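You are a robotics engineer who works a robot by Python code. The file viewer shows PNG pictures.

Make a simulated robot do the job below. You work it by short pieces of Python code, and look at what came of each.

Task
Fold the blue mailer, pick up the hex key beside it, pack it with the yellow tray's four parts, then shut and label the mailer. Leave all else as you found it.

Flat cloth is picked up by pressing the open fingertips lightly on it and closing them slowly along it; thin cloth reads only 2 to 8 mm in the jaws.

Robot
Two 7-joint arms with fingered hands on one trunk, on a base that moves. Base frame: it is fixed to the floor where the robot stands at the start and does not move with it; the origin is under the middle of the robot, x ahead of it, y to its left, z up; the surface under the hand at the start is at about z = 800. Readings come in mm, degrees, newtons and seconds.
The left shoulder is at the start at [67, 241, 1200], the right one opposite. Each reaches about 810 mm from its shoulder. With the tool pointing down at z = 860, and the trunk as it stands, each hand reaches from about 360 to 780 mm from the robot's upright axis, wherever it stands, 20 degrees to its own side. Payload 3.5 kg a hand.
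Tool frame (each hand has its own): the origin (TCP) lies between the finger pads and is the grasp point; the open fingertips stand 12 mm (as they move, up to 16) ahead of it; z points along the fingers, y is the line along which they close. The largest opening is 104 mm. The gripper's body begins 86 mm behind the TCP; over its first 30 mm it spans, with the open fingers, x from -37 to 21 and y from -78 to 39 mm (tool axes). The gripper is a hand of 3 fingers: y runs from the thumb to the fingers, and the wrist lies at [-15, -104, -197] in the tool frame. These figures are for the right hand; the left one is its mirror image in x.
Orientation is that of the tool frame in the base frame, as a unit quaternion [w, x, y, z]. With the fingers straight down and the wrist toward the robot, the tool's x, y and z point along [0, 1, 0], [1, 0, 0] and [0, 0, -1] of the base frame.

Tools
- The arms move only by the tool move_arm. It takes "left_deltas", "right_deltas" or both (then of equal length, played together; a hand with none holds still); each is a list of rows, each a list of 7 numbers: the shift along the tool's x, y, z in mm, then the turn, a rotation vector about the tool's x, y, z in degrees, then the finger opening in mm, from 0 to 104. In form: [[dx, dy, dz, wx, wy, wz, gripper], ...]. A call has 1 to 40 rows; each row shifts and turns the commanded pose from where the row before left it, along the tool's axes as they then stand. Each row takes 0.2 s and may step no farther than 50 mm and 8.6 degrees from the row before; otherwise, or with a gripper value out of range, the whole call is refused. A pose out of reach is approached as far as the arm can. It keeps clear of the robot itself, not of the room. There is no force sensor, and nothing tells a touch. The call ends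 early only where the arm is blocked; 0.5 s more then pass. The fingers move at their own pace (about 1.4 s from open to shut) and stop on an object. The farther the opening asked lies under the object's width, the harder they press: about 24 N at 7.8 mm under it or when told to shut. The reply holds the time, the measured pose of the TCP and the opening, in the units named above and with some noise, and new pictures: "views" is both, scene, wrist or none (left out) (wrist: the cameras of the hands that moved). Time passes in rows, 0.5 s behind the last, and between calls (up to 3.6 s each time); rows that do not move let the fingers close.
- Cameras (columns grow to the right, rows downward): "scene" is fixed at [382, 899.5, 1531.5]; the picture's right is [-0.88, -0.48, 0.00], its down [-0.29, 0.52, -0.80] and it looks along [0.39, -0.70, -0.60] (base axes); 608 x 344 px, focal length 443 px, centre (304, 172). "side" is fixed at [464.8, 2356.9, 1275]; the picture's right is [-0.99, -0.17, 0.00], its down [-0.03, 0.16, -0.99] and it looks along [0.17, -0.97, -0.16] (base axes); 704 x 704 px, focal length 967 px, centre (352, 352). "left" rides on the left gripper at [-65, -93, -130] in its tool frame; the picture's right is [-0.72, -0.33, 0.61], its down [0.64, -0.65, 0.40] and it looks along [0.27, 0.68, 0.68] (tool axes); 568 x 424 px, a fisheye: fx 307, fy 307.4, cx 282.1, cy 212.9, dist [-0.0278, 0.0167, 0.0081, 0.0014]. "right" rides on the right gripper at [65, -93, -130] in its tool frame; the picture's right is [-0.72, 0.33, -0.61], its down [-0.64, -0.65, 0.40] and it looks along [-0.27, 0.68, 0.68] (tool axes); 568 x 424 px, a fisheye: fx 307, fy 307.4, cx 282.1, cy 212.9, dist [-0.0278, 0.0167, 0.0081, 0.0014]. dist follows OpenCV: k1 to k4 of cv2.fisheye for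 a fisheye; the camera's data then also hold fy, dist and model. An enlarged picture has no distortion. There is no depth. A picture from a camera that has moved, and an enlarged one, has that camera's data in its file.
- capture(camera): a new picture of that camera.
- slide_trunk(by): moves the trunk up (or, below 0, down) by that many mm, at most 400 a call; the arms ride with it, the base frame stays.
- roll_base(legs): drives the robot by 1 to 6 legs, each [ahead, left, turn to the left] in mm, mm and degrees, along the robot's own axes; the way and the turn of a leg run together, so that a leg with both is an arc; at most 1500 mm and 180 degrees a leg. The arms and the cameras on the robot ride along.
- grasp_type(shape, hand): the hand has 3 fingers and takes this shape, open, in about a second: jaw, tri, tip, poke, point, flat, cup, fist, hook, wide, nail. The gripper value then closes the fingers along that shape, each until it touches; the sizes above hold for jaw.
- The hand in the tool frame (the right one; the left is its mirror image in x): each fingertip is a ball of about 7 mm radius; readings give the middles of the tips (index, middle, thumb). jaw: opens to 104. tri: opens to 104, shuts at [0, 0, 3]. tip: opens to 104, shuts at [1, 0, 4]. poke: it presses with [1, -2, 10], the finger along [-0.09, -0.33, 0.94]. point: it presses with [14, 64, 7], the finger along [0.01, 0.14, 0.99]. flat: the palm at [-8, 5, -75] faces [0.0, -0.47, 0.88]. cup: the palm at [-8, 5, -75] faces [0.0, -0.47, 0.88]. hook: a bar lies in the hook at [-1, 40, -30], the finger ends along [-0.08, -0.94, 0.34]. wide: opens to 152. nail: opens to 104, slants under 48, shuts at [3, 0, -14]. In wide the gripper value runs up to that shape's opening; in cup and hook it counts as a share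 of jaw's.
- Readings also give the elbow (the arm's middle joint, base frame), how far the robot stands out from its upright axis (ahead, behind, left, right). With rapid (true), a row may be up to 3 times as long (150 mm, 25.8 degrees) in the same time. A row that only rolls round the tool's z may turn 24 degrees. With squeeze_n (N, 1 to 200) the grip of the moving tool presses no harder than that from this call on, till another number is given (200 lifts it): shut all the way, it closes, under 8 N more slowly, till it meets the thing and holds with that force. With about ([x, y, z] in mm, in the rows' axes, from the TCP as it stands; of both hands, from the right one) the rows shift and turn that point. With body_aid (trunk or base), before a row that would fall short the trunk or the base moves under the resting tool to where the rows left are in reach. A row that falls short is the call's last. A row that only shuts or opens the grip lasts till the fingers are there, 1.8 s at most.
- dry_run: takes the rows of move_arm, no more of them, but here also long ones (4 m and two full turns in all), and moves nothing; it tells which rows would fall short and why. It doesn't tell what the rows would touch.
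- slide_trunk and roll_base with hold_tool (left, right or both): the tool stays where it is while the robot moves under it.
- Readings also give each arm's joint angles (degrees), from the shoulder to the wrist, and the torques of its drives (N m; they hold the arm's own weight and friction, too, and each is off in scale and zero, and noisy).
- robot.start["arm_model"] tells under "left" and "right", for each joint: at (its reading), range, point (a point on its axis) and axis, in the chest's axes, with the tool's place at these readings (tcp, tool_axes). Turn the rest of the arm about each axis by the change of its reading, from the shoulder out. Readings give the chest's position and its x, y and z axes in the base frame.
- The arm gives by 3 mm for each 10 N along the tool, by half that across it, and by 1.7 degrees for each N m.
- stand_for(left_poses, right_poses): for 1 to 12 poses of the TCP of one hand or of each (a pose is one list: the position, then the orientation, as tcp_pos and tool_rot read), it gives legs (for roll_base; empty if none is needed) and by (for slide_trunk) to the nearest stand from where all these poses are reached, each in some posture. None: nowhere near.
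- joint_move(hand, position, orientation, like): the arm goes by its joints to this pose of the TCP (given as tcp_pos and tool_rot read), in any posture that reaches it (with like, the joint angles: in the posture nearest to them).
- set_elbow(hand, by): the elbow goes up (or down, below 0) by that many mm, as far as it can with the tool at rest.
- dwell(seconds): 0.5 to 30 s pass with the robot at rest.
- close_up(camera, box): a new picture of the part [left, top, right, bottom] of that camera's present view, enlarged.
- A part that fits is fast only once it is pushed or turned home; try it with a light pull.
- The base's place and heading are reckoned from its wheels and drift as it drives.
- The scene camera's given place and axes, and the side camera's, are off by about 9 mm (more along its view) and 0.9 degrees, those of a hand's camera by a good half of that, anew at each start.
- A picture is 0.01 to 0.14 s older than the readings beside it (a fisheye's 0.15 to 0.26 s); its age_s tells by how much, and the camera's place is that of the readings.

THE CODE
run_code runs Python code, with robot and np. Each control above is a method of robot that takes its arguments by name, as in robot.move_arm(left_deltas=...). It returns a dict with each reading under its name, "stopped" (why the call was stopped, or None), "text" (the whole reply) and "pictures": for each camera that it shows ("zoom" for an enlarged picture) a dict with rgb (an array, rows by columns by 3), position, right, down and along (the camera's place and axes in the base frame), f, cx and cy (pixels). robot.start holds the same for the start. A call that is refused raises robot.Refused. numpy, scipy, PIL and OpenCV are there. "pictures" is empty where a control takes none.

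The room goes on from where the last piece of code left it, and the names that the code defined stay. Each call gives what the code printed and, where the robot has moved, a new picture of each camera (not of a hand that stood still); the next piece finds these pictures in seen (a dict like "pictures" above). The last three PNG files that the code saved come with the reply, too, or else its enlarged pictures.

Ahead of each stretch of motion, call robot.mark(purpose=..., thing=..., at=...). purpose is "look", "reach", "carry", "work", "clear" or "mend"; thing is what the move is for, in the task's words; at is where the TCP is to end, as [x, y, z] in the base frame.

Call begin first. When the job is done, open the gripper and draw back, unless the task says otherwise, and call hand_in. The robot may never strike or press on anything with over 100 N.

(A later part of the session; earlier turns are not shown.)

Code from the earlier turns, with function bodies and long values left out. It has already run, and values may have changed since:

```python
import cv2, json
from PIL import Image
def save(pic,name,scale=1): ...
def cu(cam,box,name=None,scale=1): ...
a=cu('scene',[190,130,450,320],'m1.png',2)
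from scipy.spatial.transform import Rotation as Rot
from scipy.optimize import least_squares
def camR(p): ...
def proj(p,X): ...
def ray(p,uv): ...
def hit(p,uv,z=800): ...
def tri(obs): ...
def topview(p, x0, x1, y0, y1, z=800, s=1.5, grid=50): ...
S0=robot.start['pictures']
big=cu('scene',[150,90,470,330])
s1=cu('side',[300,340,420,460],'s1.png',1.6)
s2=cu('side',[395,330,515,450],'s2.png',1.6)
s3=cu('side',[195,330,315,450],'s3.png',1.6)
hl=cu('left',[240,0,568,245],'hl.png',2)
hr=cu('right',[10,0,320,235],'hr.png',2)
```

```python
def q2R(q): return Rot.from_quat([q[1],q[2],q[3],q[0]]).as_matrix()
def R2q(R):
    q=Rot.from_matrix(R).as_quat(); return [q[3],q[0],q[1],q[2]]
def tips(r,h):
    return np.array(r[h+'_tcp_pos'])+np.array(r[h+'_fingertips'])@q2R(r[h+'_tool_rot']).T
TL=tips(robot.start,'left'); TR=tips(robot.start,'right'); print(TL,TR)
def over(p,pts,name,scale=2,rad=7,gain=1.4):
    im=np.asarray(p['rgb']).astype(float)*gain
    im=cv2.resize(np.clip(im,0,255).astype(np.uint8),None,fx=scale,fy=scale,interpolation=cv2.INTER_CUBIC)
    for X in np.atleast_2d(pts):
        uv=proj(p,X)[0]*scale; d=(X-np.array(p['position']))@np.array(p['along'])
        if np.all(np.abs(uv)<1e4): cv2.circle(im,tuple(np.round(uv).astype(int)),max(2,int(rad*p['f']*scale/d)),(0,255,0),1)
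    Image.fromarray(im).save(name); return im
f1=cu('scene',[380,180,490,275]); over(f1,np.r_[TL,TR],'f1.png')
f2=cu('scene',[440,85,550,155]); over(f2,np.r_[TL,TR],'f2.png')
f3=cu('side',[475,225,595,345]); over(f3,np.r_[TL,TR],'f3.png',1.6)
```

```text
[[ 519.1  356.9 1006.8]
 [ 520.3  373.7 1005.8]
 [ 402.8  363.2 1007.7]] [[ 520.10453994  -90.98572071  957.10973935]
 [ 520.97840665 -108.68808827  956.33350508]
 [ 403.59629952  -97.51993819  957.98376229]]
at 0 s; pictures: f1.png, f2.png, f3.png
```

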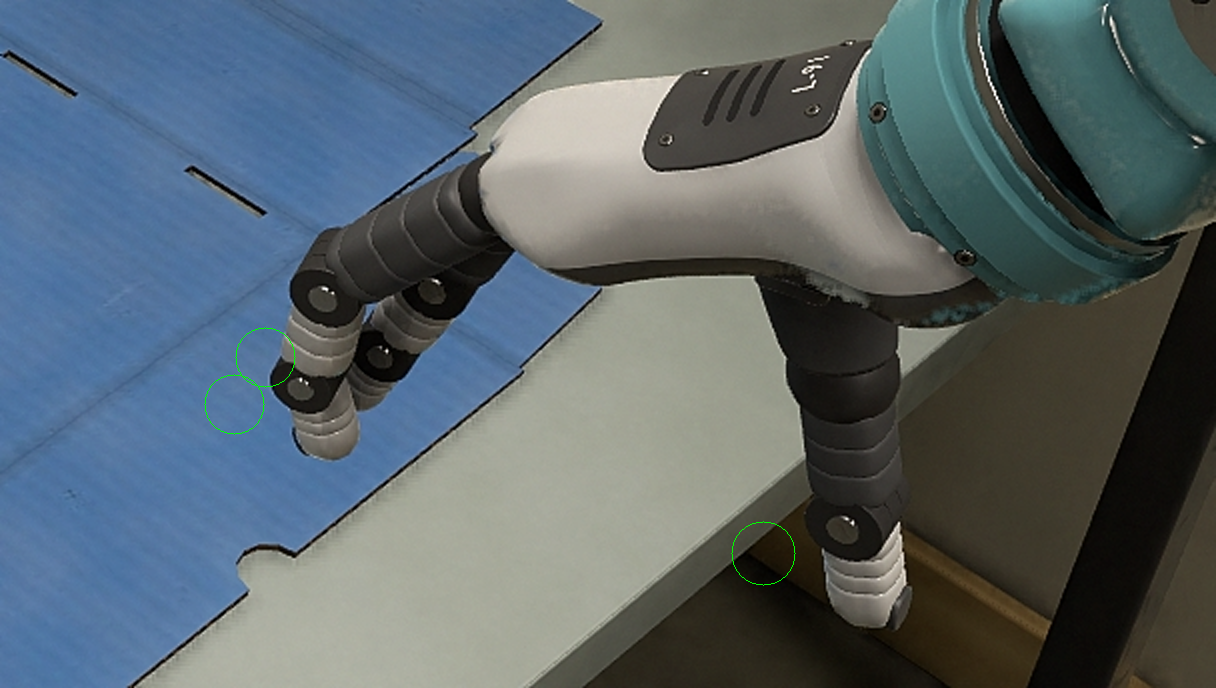

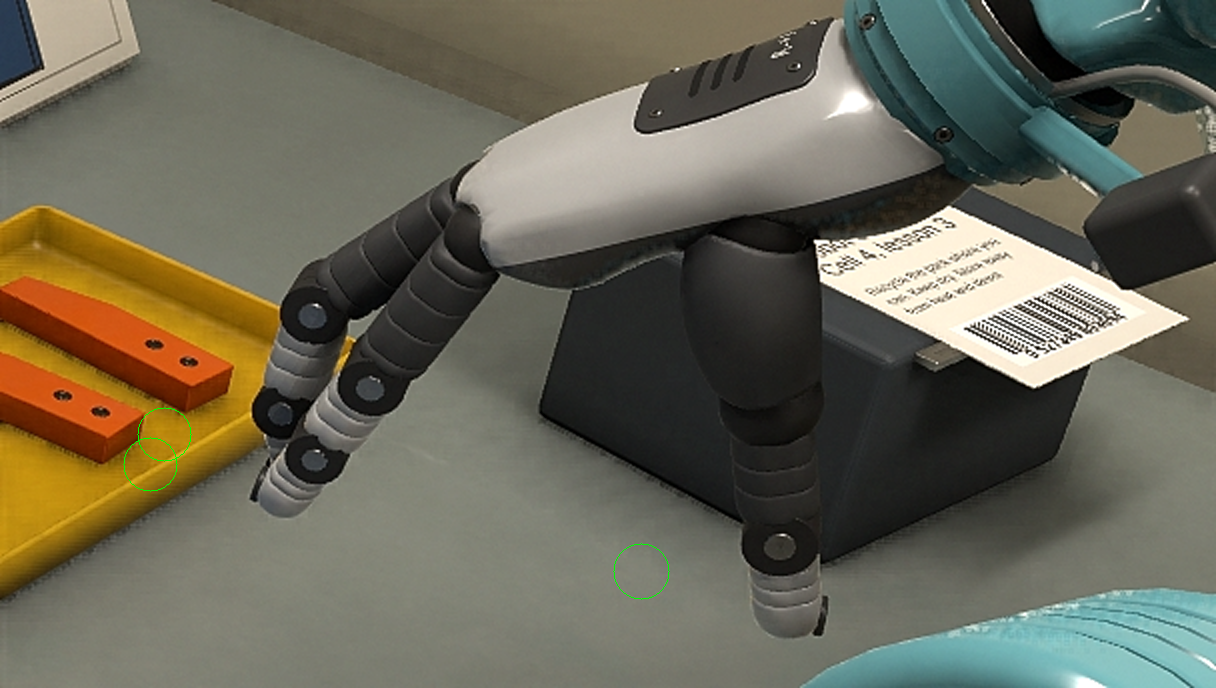

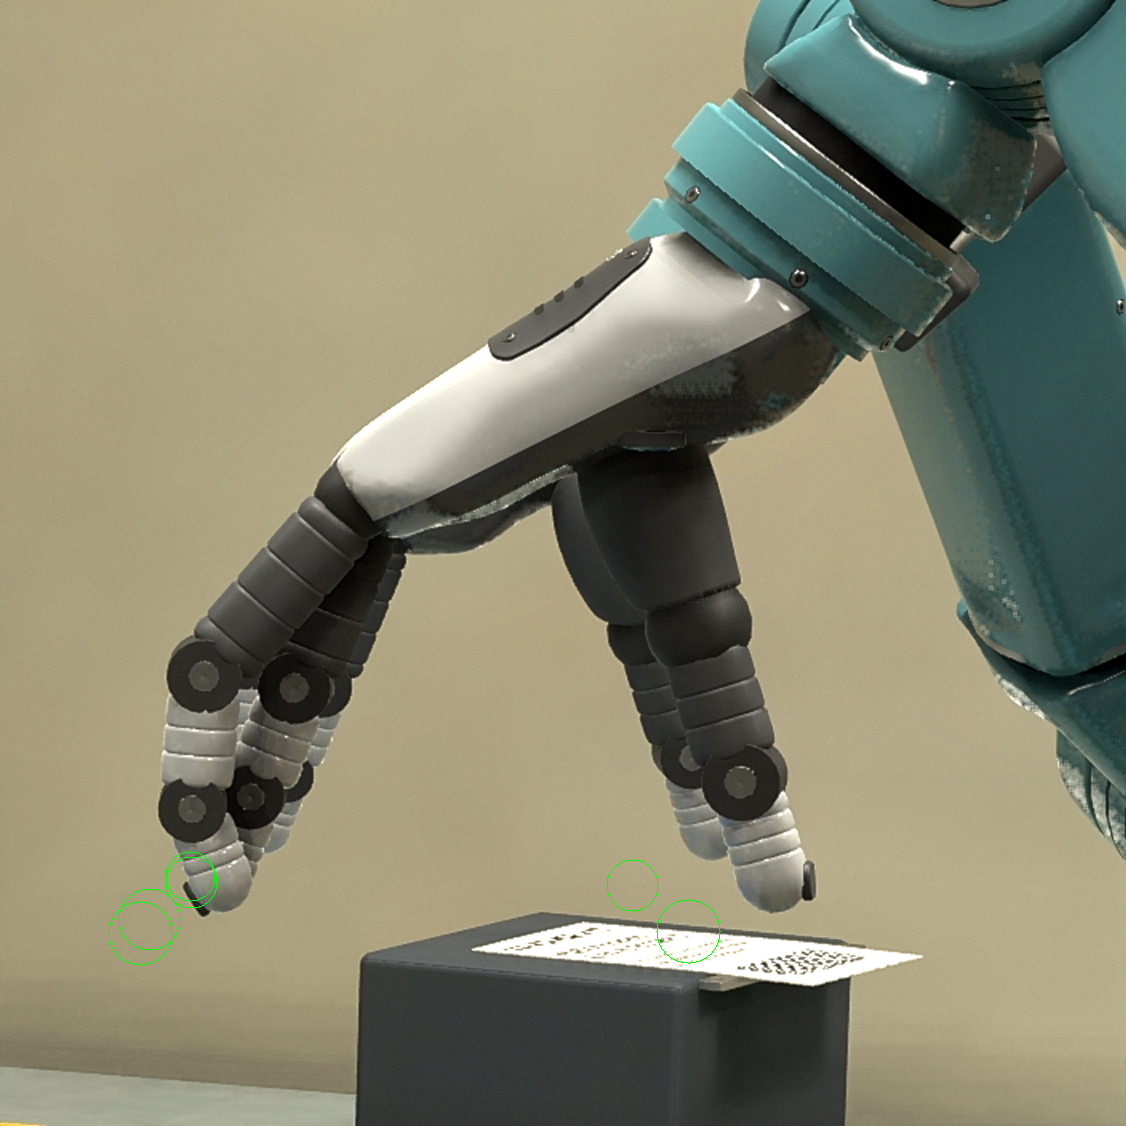

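```python
m1=a
OBS=[] # (cam, pic, uv, name)
def add(cam,p,s,d):
    for n,uv in d.items(): OBS.append((cam,p,np.array(uv)/s,n))
add('scene',m1,2,dict(LIB=(215,499),LIF=(369,658),RIB=(860,105),RIF=(1021,191),LD1=(177,246),RD1=(576,45),LFE1=(591,639),LBE=(281,361),SLB=(477,383),SLF=(570,458),SRB=(741,217),SRF=(833,276),RBE=(711,114),HK=(29,208)))
add('side',s1,1.6,dict(LIB=(161,727),LIF=(783,804),RD1=(360,273),SLB=(652,584),SLF=(988,622)))
add('side',s2,1.6,dict(RIB=(340,370),RIF=(857,417),SRB=(191,492),SRF=(500,523),SLF=(96,716),LFE1=(375,840),RFE1=(993,505)))
add('side',s3,1.6,dict(LD1=(588,631),HK=(78,632)))
add('left',hl,2,dict(RIB=(671,534),RIF=(903,596),RFE1=(755,793),RD1=(369,585),RBE=(456,619),SRB=(411,739),SRF=(469,793),SLB=(151,908),SLF=(167,967),LFE1=(114,1092),LD1=(79,822),HK=(44,806)))
add('right',hr,2,dict(LFE1=(28,71),LIB=(499,129),SLF=(449,309),SLB=(613,348),SRF=(731,695),SRB=(848,675),RFE1=(637,881),RIF=(878,981),RIB=(1032,880),RD1=(1089,704),RBE=(1009,745),LD1=(845,349),HK=(890,326)))
KNOWN=[]
def addk(cam,p,s,uv,X,sig=1.0): KNOWN.append((cam,p,np.array(uv)/s,np.array(X),sig))
addk('scene',f1,2,(328,430),TL[1]);addk('scene',f1,2,(864,594),TL[2]);addk('scene',f2,2,(286,490),TR[0]);addk('scene',f2,2,(786,604),TR[2])
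addk('side',f3,1.6,(221,880),TL[1]);addk('side',f3,1.6,(770,876),TL[2]);addk('side',f3,1.6,(710,830),TR[2])
CAMS=['scene','side','left','right']
COR={c:np.zeros(6) for c in CAMS}
def fix(p,cam,cor=None):
    c=COR[cam] if cor is None else cor
    R=camR(p); q=dict(p)
    q['position']=np.array(p['position'])+c[:3]@R
    R2=Rot.from_rotvec(np.radians(c[3:])).as_matrix()@R
    q['right'],q['down'],q['along']=R2
    return q
names=sorted({o[3] for o in OBS})
def unpack(x):
    cor={c:x[6*i:6*i+6] for i,c in enumerate(CAMS)}; z=x[24]
    P={n:np.array([x[25+2*i],x[26+2*i],z]) for i,n in enumerate(names)}
    return cor,P
def res(x):
    cor,P=unpack(x); r=[]
    for cam,p,uv,n in OBS:
        q=fix(p,cam,cor[cam]); r+=list((proj(q,P[n])[0]-uv)/(0.8 if n!='HK' else 3))
    for cam,p,uv,X,sig in KNOWN:
        q=fix(p,cam,cor[cam]); d=ray(q,uv); r+=list(np.cross(d,X-q['position'])/sig)
    for c in CAMS:
        k=1 if c in('scene','side') else .55
        r+=list(cor[c][:3]/(np.array([6,6,12])*k))+list(cor[c][3:]/(0.7*k))
    r.append((x[24]-803)/10)
    return np.array(r)
x0=np.r_[np.zeros(24),803]
for n in names:
    o=[o for o in OBS if o[3]==n][-1]; x0=np.r_[x0,hit(o[1],o[2],803)[:2]]
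sol=least_squares(res,x0,loss='soft_l1',f_scale=2)
cor,P=unpack(sol.x); COR.update(cor)
np.set_printoptions(precision=2,suppress=True,linewidth=160)
print(cor); print(P); rr=res(sol.x)
for i,o in enumerate(OBS):
    if np.hypot(*rr[2*i:2*i+2])>1.5: print(o[0],o[3],rr[2*i:2*i+2])
print(rr[2*len(OBS):])
cov=np.linalg.inv(sol.jac.T@sol.jac); print(np.sqrt(np.diag(cov))[:29])
g1=cu('left',[210,160,380,400]); over(fix(g1,'left'),TL,'g1.png',1.6)
g2=cu('right',[190,160,360,400]); over(fix(g2,'right'),TR,'g2.png',1.6)
```

```text
{'scene': array([-5.7 , -4.29,  2.48,  0.09,  1.23,  0.76]), 'side': array([-5.25,  3.18, 12.25,  0.25,  0.3 ,  0.02]), 'left': array([2.49, 2.67, 8.2 , 0.08, 0.27, 0.02]), 'right': array([ 1.89,  1.05, -5.17,  0.02,  0.03,  0.5 ])}
{'HK': array([1176.24,  304.61,  802.2 ]), 'LBE': array([920.08, 337.78, 802.2 ]), 'LD1': array([1055.71,  282.47,  802.2 ]), 'LFE1': array([642.23, 423.92, 802.2 ]), 'LIB': array([882.58, 449.3 , 802.2 ]), 'LIF': array([738.34, 494.4 , 802.2 ]), 'RBE': array([798.41, -52.25, 802.2 ]), 'RD1': array([940.76, -84.97, 802.2 ]), 'RFE1': array([519.52,  34.96, 802.2 ]), 'RIB': array([ 702.15, -122.85,  802.2 ]), 'RIF': array([558.34, -77.86, 802.2 ]), 'SLB': array([798.85, 291.05, 802.2 ]), 'SLF': array([716.38, 316.75, 802.2 ]), 'SRB': array([723.89,  54.46, 802.2 ]), 'SRF': array([642.07,  80.38, 802.2 ])}
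[ 0.01 -0.27  0.27 -0.65 -0.38  0.37  0.11  0.03 -0.02  0.16  0.03 -0.05 -0.26 -0.01  0.04  0.01  0.09 -0.71  0.77 -0.02 -0.05 -0.95 -0.71  0.21  0.13  1.76
  1.08 -0.87  0.53  1.02  0.35  0.42  0.02  0.76  0.81  1.24  0.21  0.71  0.06  0.57  0.32 -0.78  0.04  0.08  1.3  -0.08]
[2.16 2.53 3.54 0.16 0.13 0.13 3.5  1.55 8.84 0.04 0.09 0.05 2.15 1.68 1.74 0.19 0.21 0.14 1.89 1.74 1.73 0.17 0.17 0.11 1.16 3.68 3.82 2.58 2.54]
at 0 s; pictures: g1.png, g2.png
```

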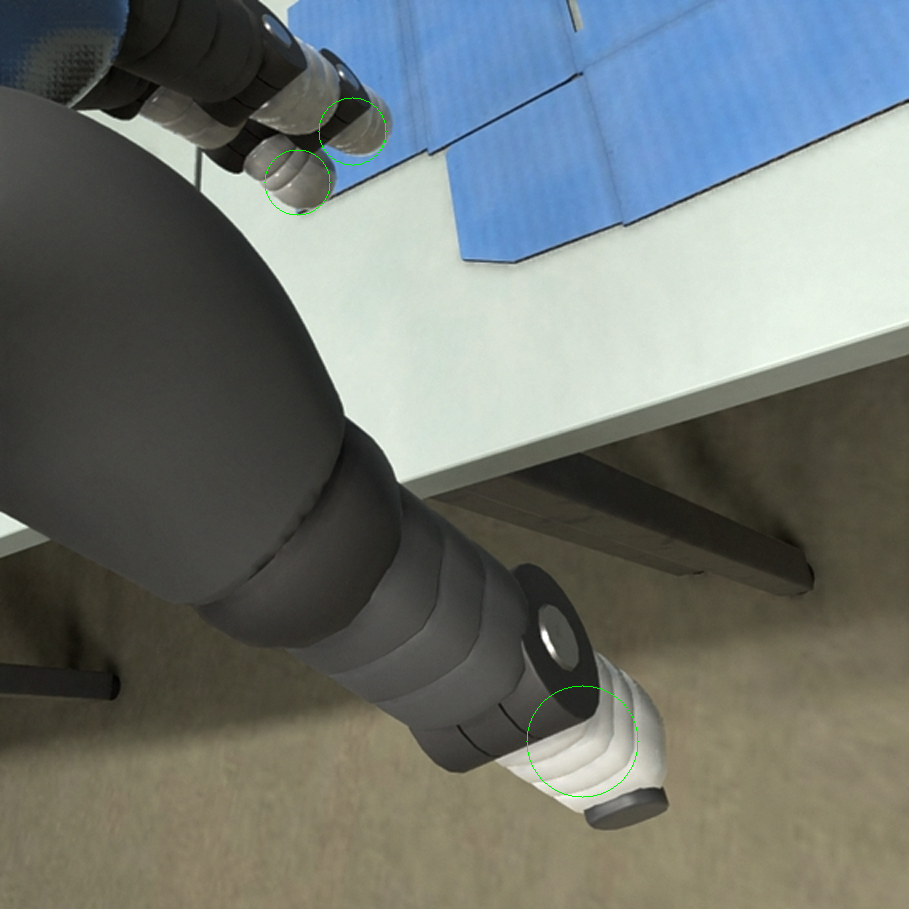

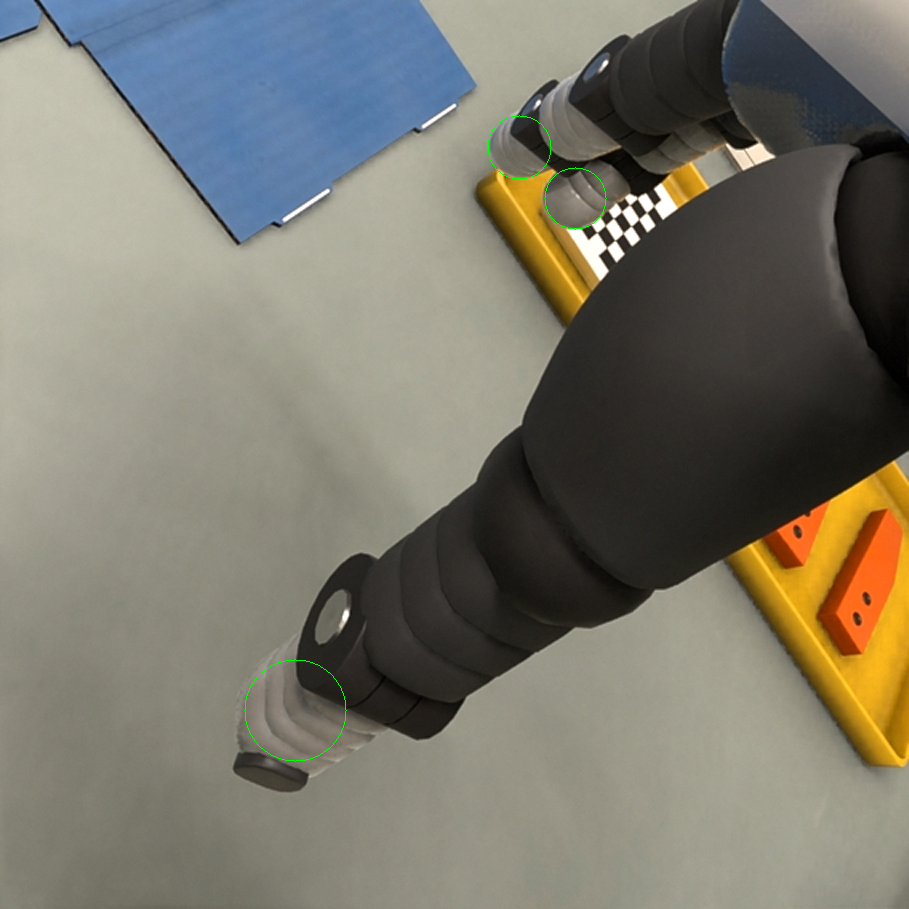

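```python
addk('left',g1,1.6,(362,124),TL[0],.5);addk('left',g1,1.6,(302,180),TL[1],.5);addk('left',g1,1.6,(608,750),TL[2],.7)
addk('right',g2,1.6,(519,148),TR[0],.5);addk('right',g2,1.6,(574,198),TR[1],.5);addk('right',g2,1.6,(290,718),TR[2],.7)
sol=least_squares(res,sol.x,loss='soft_l1',f_scale=2)
cor,P=unpack(sol.x); COR.update(cor); print(cor); print(P)
C0=(P['SLB']+P['SLF']+P['SRB']+P['SRF'])/4
vv=(P['LIB']+P['LIF']-P['RIB']-P['RIF']); vv/=np.linalg.norm(vv); A0=np.degrees(np.arctan2(-vv[0],vv[1])); print(C0,A0)
def Rz(a): return Rot.from_euler('z',a,degrees=True).as_matrix()
for n in names: print(n,(P[n]-C0)@Rz(A0))
def topview2(p,C,A,u0,u1,v0,v1,z,s=2,grid=20,gain=1.5,lab=2):
    H=int((u1-u0)*s); W=int((v1-v0)*s)
    vv,uu=np.meshgrid(v1-(np.arange(W)+.5)/s,u1-(np.arange(H)+.5)/s)
    X=np.c_[uu.ravel(),vv.ravel(),np.zeros(uu.size)]@Rz(A).T+[C[0],C[1],z]
    uv=proj(p,X).astype(np.float32)-0.5
    im=cv2.remap(np.asarray(p['rgb']).astype(np.uint8),uv[:,0].reshape(H,W),uv[:,1].reshape(H,W),cv2.INTER_CUBIC)
    im=np.clip(im.astype(float)*gain,0,255).astype(np.uint8)
    if grid:
        for x in range(int(np.ceil(u0/grid))*grid,int(u1),grid):
            r=int((u1-x)*s)
            if x%(lab*grid)==0: cv2.putText(im,str(x),(2,r+4),0,0.4,(255,255,0),1)
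            for y in range(int(np.ceil(v0/grid))*grid,int(v1),grid):
                cv2.circle(im,(int((v1-y)*s),r),1,(255,255,0),-1)
        for y in range(int(np.ceil(v0/grid))*grid,int(v1),grid):
            if y%(lab*grid)==0: cv2.putText(im,str(y),(int((v1-y)*s)-12,12),0,0.4,(255,255,0),1)
    return im
Image.fromarray(topview2(fix(m1,'scene'),C0,A0,-270,450,-340,340,C0[2],s=2)).save('t1.png')
Image.fromarray(topview2(fix(hr,'right'),C0,A0,-270,450,-340,340,C0[2],s=2,gain=1.1)).save('t2.png')
full=robot.capture(camera='scene')['pictures']['scene']
Image.fromarray(topview2(fix(full,'scene'),C0,A0,-330,600,-1000,500,800,s=1,grid=50)).save('t3.png')
```

```text
{'scene': array([-5.73, -4.75,  1.03,  0.11,  1.27,  0.75]), 'side': array([-5.35,  3.43,  9.53,  0.25,  0.31,  0.01]), 'left': array([-0.44,  3.84, 10.61, -0.03, -0.06,  0.04]), 'right': array([ 2.24,  0.81, -4.71,  0.01,  0.09,  0.5 ])}
{'HK': array([1177.35,  304.97,  801.91]), 'LBE': array([920.94, 338.2 , 801.91]), 'LD1': array([1056.67,  282.81,  801.91]), 'LFE1': array([642.65, 424.47, 801.91]), 'LIB': array([883.28, 449.91, 801.91]), 'LIF': array([738.84, 495.03, 801.91]), 'RBE': array([799.  , -52.23, 801.91]), 'RD1': array([941.68, -85.17, 801.91]), 'RFE1': array([519.99,  35.41, 801.91]), 'RIB': array([ 702.77, -123.13,  801.91]), 'RIF': array([558.79, -77.89, 801.91]), 'SLB': array([799.48, 291.47, 801.91]), 'SLF': array([716.9 , 317.21, 801.91]), 'SRB': array([724.49,  54.73, 801.91]), 'SRF': array([642.59,  80.75, 801.91])}
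[720.86 186.04 801.91] -17.465101222413075
HK [399.75 250.45   0.  ]
LBE [145.19 205.2    0.  ]
LD1 [291.28 193.09   0.  ]
LFE1 [-146.17  203.96    0.  ]
LIB [ 75.73 300.45   0.  ]
LIF [-75.58 300.15   0.  ]
RBE [ 146.05 -203.84    0.  ]
RD1 [ 292.03 -192.44    0.  ]
RFE1 [-146.41 -203.98    0.  ]
RIB [  75.53 -300.35    0.  ]
RIF [ -75.39 -300.4     0.  ]
SLB [ 43.35 124.16   0.  ]
SLF [-43.14 123.93   0.  ]
SRB [  42.86 -124.17    0.  ]
SRF [ -43.07 -123.93    0.  ]
at 0 s; pictures: t1.png, t2.png, t3.png
```

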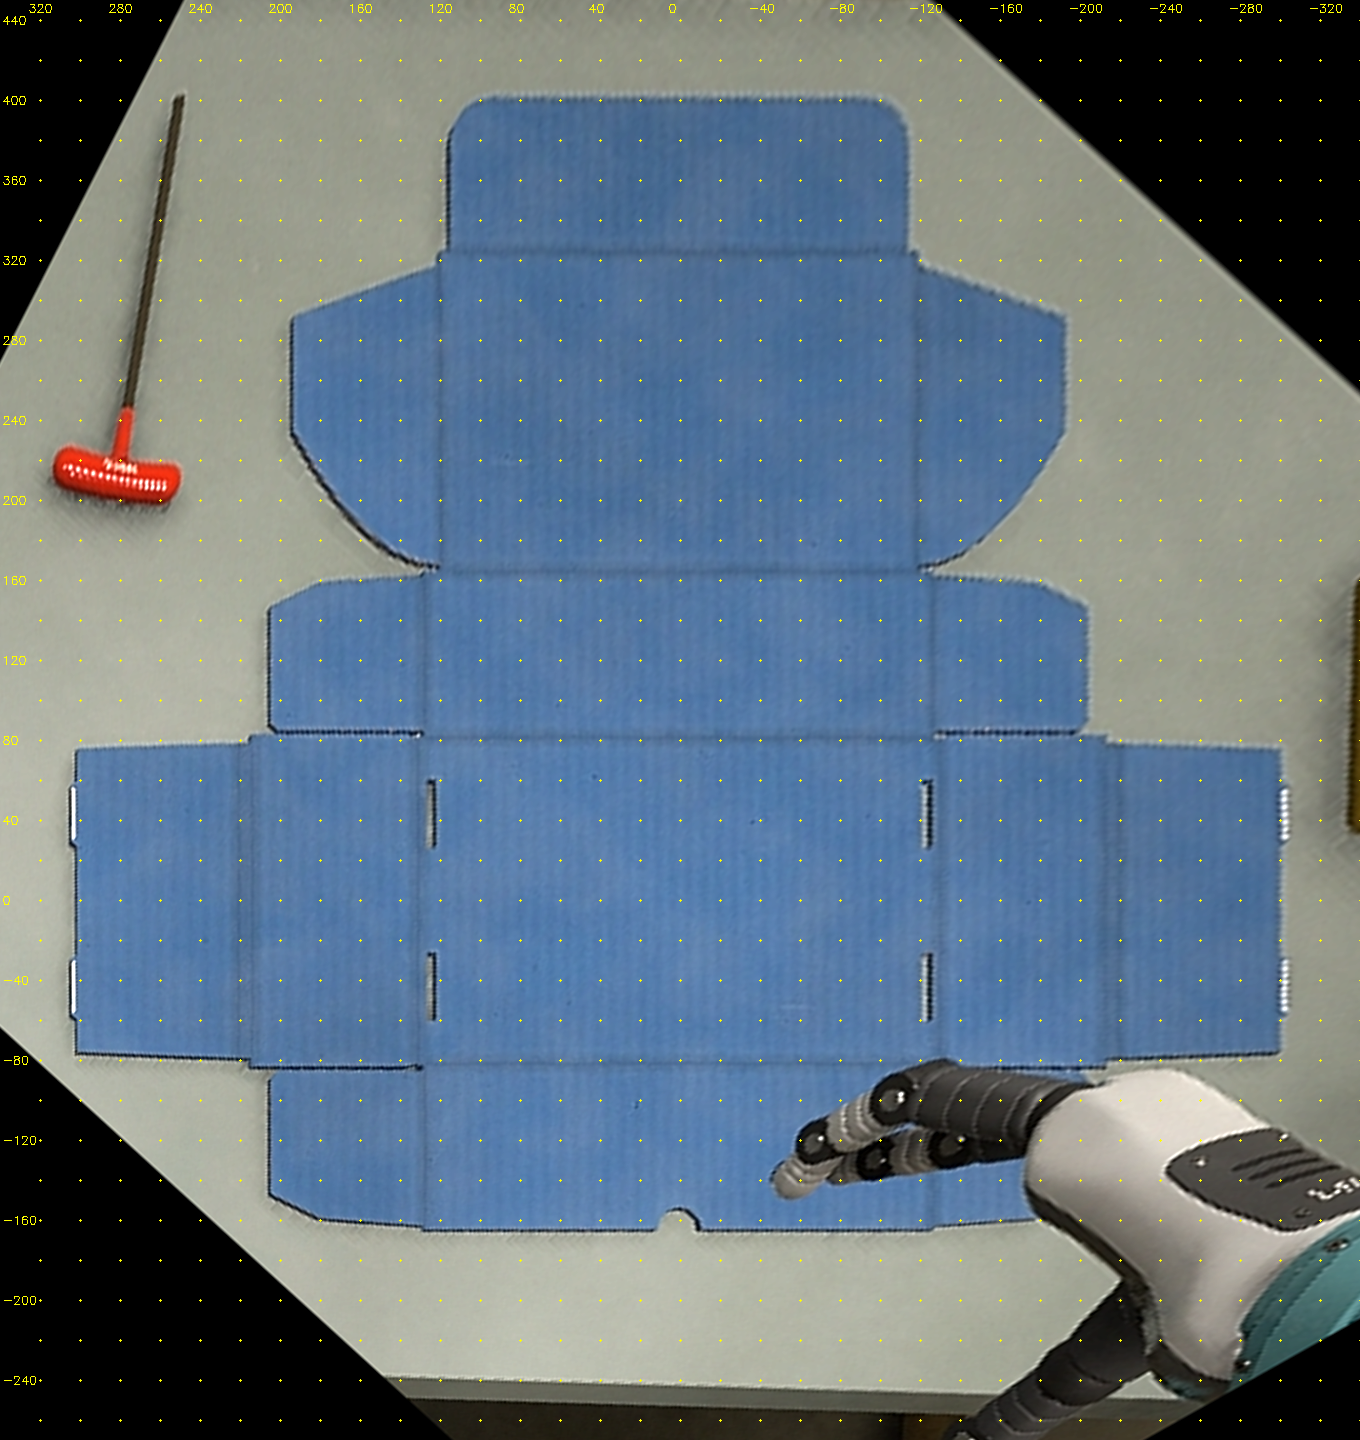

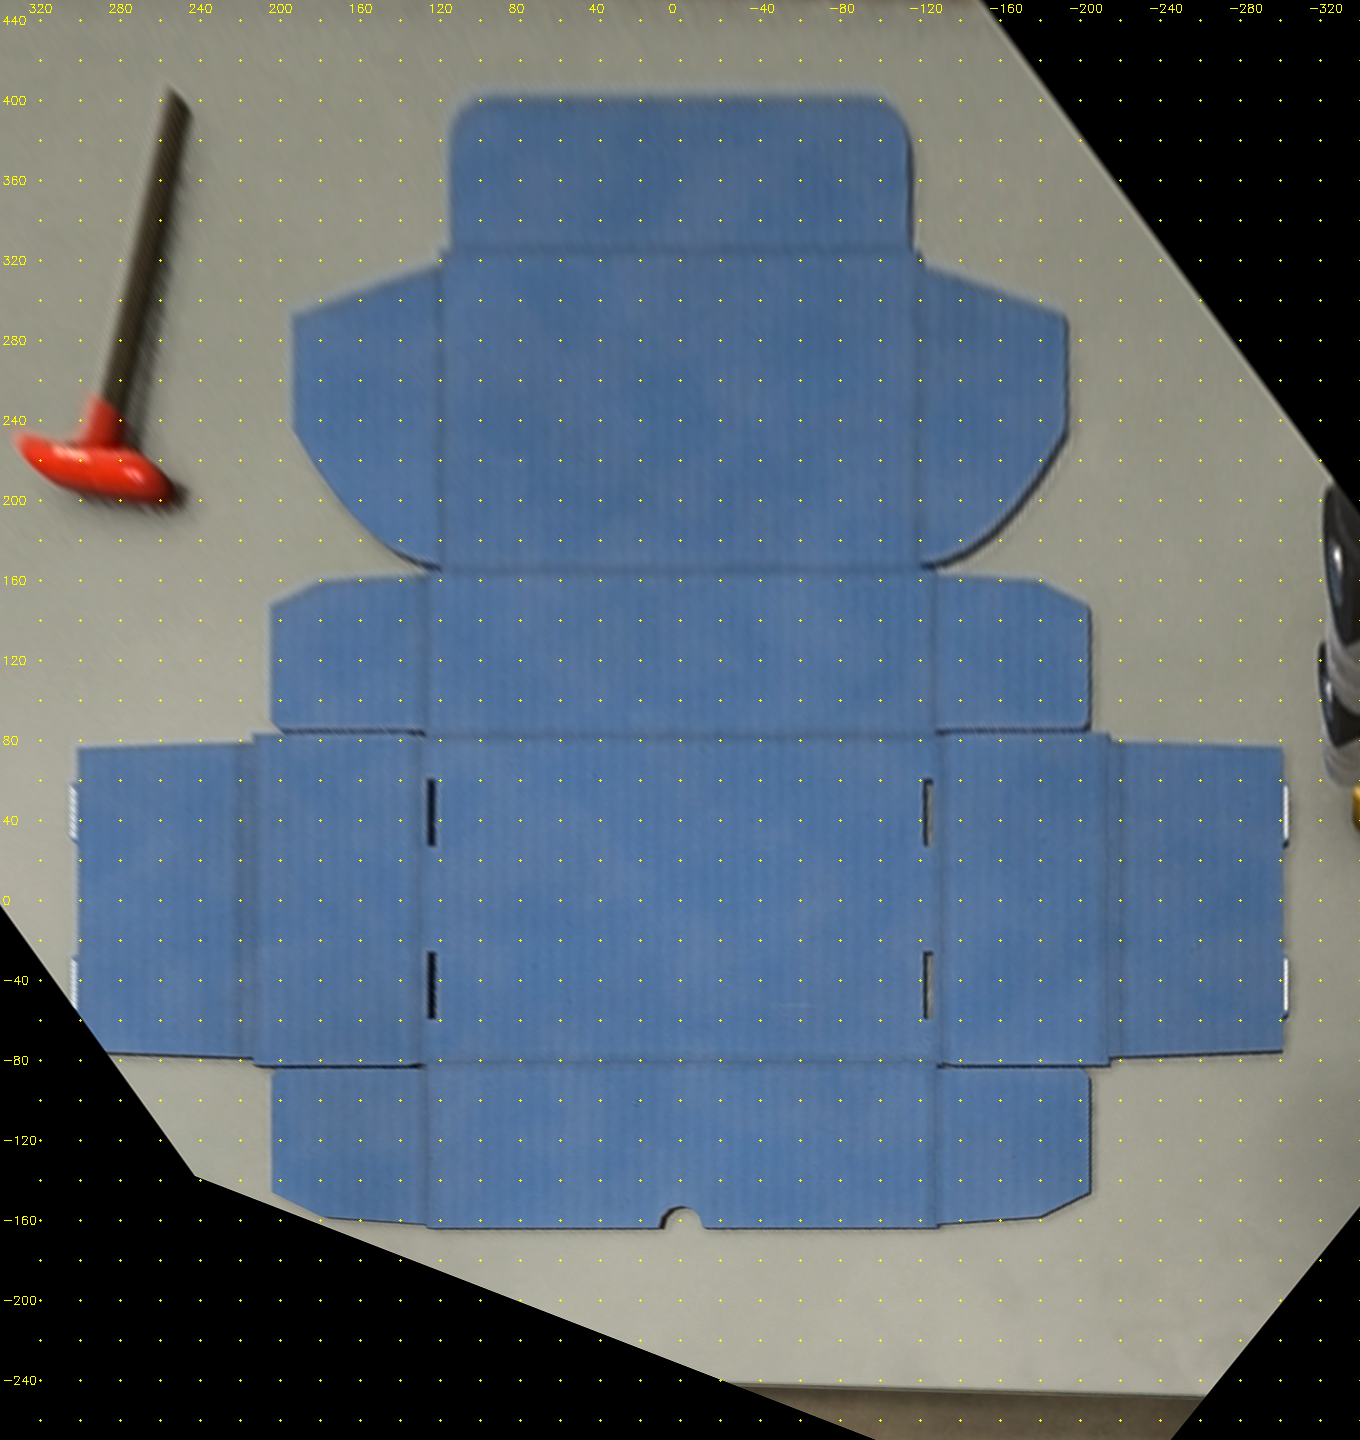

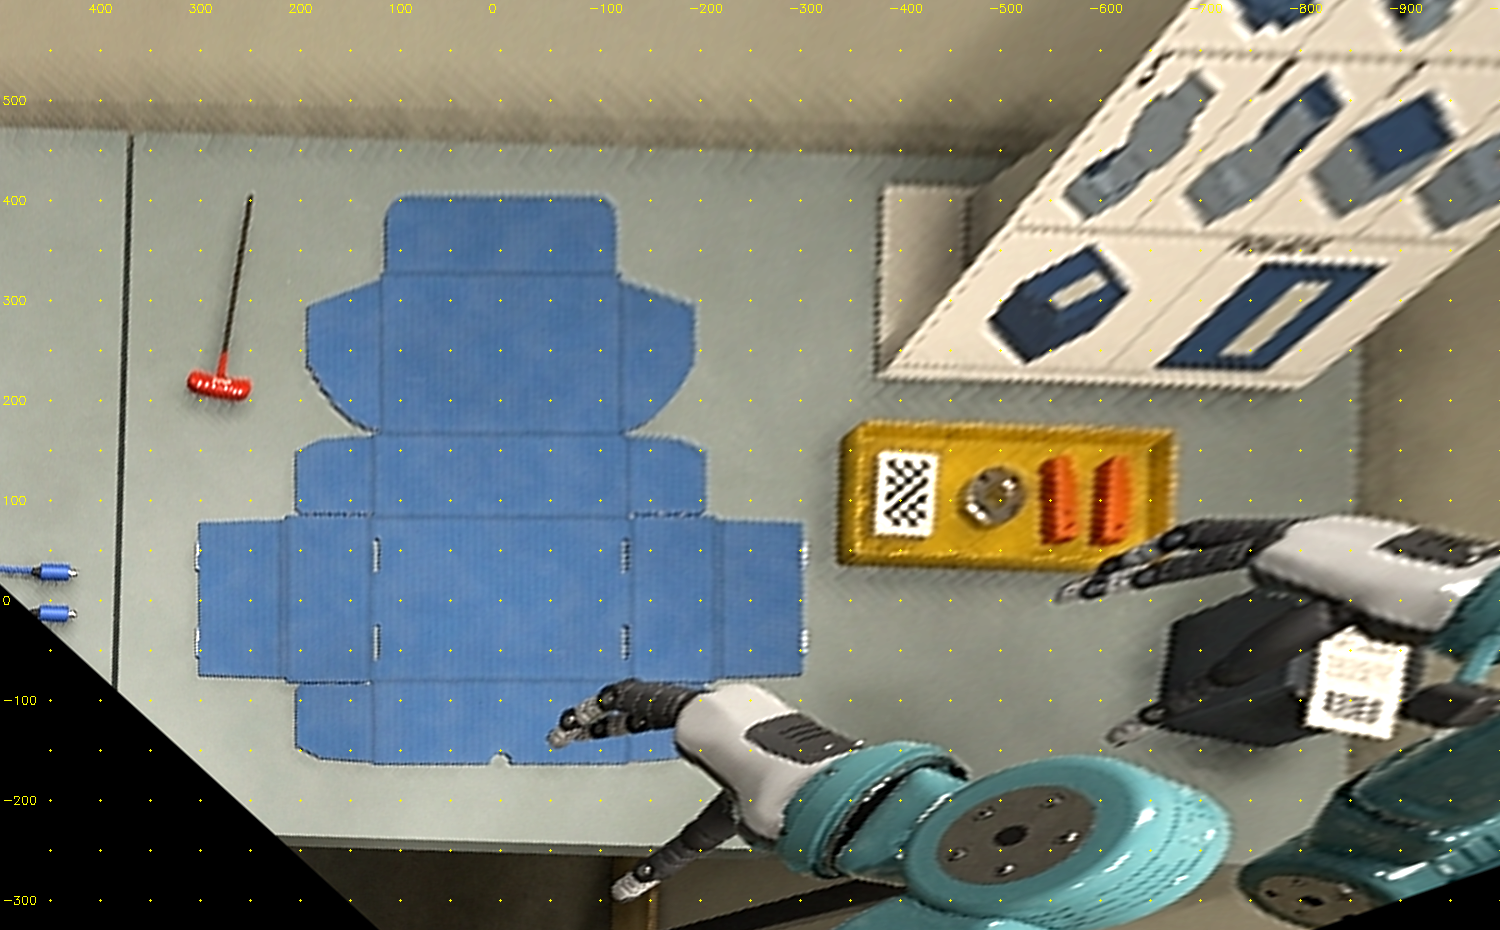

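```python
AM=robot.start['arm_model']
def fk(h,q,chest_p,chest_R,full=False):
    m=AM[h]; R=np.eye(3); t=np.zeros(3); pts=[]
    for i in range(7):
        a=np.array(m['axis'][i]); a=a/np.linalg.norm(a); p=np.array(m['point'][i])
        pts.append(R@p+t)
        Ri=Rot.from_rotvec(a*np.radians(q[i]-m['at'][i])).as_matrix()
        t=R@(p-Ri@p)+t; R=R@Ri
    P_=chest_R@(R@np.array(m['tcp'])+t)+chest_p; Rt=chest_R@R@np.array(m['tool_axes']).T
    if full: return P_,Rt,np.array(pts)@chest_R.T+chest_p
    return P_,Rt
def ik(h,p,R,cp,cR,q0=None,w=0.02):
    m=AM[h]; lo,hi=np.array(m['range']).T; q0=np.array(m['at'] if q0 is None else q0,float); q0=np.clip(q0,lo+2.1,hi-2.1)
    def f(q):
        P_,Rt=fk(h,q,cp,cR); return np.r_[P_-p,np.degrees(Rot.from_matrix(Rt@R.T).as_rotvec())*3,(q-q0)*w]
    s=least_squares(f,q0,bounds=(lo+2,hi-2),max_nfev=60)
    return s.x,np.linalg.norm(s.fun[:6])
RD=np.array([[0,1,0],[1,0,0],[0,0,-1.]]).T
def Rx(a): return Rot.from_euler('x',a,degrees=True).as_matrix()
def Ry(a): return Rot.from_euler('y',a,degrees=True).as_matrix()
def ori(yaw=0,pitch=0,roll=0):
    # yaw: heading of tool y (thumb->fingers); pitch>0: fingers swing forward (thumb lower); roll about the horizontal heading
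    return Rz(yaw)@Rx(roll)@Ry(-pitch)@RD
cR=np.array(robot.start['chest axes']).T; cp0=np.array(robot.start['chest position'])
for dz in (0,100):
  for D in (520,):
    cp=np.array([-D+46,0,1202.7+dz])
    print('dz',dz,'D',D)
    for nm,p,o in [('front',(-140,50,800),(0,10)),('front',(-40,50,860),(0,10)),('hold',(20,70,805),(-60,0)),('hold',(20,70,805),(-90,0)),('side',(0,280,800),(-90,10)),('sideup',(0,120,900),(-90,0)),('sideup',(0,120,870),(-90,45)),('side+',(0,125,870),(90,0)),('ear',(120,190,800),(-90,10)),('ear',(140,110,850),(-90,60)),('dust',(260,170,800),(-90,10)),('tuck',(340,100,800),(-90,10)),('tuck',(340,100,800),(-45,30)),('hex',(210,280,810),(0,0)),('lidtop',(80,100,1100),(-90,60))]:
        q,e=ik('left',np.array(p,float),ori(*o),cp,cR); print(nm,p,o,'err %.1f'%e,np.round(q),np.round(fk('left',q,cp,cR,True)[2][3]))
```

```text
dz 0 D 520
front (-140, 50, 800) (0, 10) err 0.0 [ 11.  15. -55. 121. -27. -84.  54.] [-419.  296.  904.]
front (-40, 50, 860) (0, 10) err 0.0 [ 29.  11. -48. 113. -12. -89.  48.] [-325.  277.  928.]
hold (20, 70, 805) (-60, 0) err 0.0 [ 42.  14. -35.  79.  48. -70. -31.] [-265.  297.  970.]
hold (20, 70, 805) (-90, 0) err 0.0 [ 50.   7. -29.  60.  59. -83. -69.] [-230.  264.  997.]
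side (0, 280, 800) (-90, 10) err 0.1 [ 47.  25.  -9.  51.  71. -96. -96.] [-258.  362. 1004.]
sideup (0, 120, 900) (-90, 0) err 0.0 [ 51.  17. -26.  80.  66. -96. -57.] [-233.  317. 1007.]
sideup (0, 120, 870) (-90, 45) err 0.1 [ 43.   8.   6.  52.  85. -99. -93.] [-258.  286.  973.]
side+ (0, 125, 870) (90, 0) err 22.9 [  40.  -21.  -14.   75.  -50. -113.   91.] [-282.  126.  979.]
ear (120, 190, 800) (-90, 10) err 33.0 [  73.   12.  -52.   11.  101.  -72. -106.] [-174.  280. 1091.]
ear (140, 110, 850) (-90, 60) err 74.4 [  63.   10.  -29.   11.  125.  -78. -117.] [-192.  281. 1053.]
dust (260, 170, 800) (-90, 10) err 117.7 [  75.    7.  -55.   11.  102.  -50. -105.] [-169.  256. 1098.]
tuck (340, 100, 800) (-90, 10) err 173.3 [  76.    1.  -64.   11.  111.  -36. -103.] [-169.  223. 1099.]
tuck (340, 100, 800) (-45, 30) err 119.1 [  74.    1. -100.   11.   19.   15.   61.] [-179.  220. 1074.]
hex (210, 280, 810) (0, 0) err 8.6 [ 73.   7. -21.  12.  25. -37.  -4.] [-170.  268. 1099.]
lidtop (80, 100, 1100) (-90, 60) err 0.1 [  68.    4.   14.   42.   89. -101.  -76.] [-178.  268. 1079.]
dz 100 D 520
front (-140, 50, 800) (0, 10) err 0.0 [  6.  14. -53. 102. -34. -65.  63.] [-443.  289. 1001.]
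front (-40, 50, 860) (0, 10) err 0.0 [ 21.   9. -47.  99. -20. -70.  52.] [-367.  269. 1011.]
hold (20, 70, 805) (-60, 0) err 0.0 [ 39.   8. -33.  60.  48. -56. -46.] [-275.  267. 1057.]
hold (20, 70, 805) (-90, 0) err 0.1 [ 53.  -2. -21.  29.  53. -69. -91.] [-220.  221. 1109.]
side (0, 280, 800) (-90, 10) err 8.6 [  57.   19.  -22.   12.   79.  -80. -122.] [-217.  330. 1134.]
sideup (0, 120, 900) (-90, 0) err 0.0 [ 45.  15. -27.  69.  62. -85. -70.] [-253.  304. 1082.]
sideup (0, 120, 870) (-90, 45) err 11.2 [  54.   11.  -19.   12.  104.  -90. -123.] [-218.  288. 1116.]
side+ (0, 125, 870) (90, 0) err 0.0 [  48.   -8.  -39.   54.  -12. -112.  120.] [-245.  179. 1090.]
ear (120, 190, 800) (-90, 10) err 60.8 [  63.   10.  -48.   11.   98.  -59. -113.] [-194.  272. 1148.]
ear (140, 110, 850) (-90, 60) err 107.8 [  57.    9.  -33.   11.  128.  -69. -125.] [-210.  273. 1123.]
dust (260, 170, 800) (-90, 10) err 146.9 [  65.    4.  -28.   11.   77.  -43. -112.] [-186.  249. 1160.]
tuck (340, 100, 800) (-90, 10) err 204.5 [  67.   -0.  -48.   11.   96.  -31. -109.] [-184.  219. 1165.]
tuck (340, 100, 800) (-45, 30) err 161.6 [  61.   -3.  -18.   11.  106.  -15. -111.] [-195.  216. 1144.]
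hex (210, 280, 810) (0, 0) err 42.5 [ 63.   6. -22.  11.  23. -22.  -1.] [-192.  264. 1150.]
lidtop (80, 100, 1100) (-90, 60) err 2.9 [  72.    8.    6.   12.   93.  -99. -102.] [-172.  283. 1199.]
at 0 s; pictures: none, as the robot has not moved
```

```python
b1=cu('side',[480,90,704,704]); b1f=fix(b1,'side')
pts=[[x,0,z] for x in (0,100,200) for z in (200,400,600,800,1000,1200)]
over(b1f,pts,'b1.png',2,rad=4,gain=1.6)
b2=cu('side',[585,225,704,344]); over(fix(b2,'side'),np.r_[TL,TR],'b2.png',1.4)
b3=cu('side',[488,285,528,325]); over(fix(b3,'side'),np.r_[TL,TR],'b3.png',1.4)
```

```text
at 0 s; pictures: b1.png, b2.png, b3.png
```

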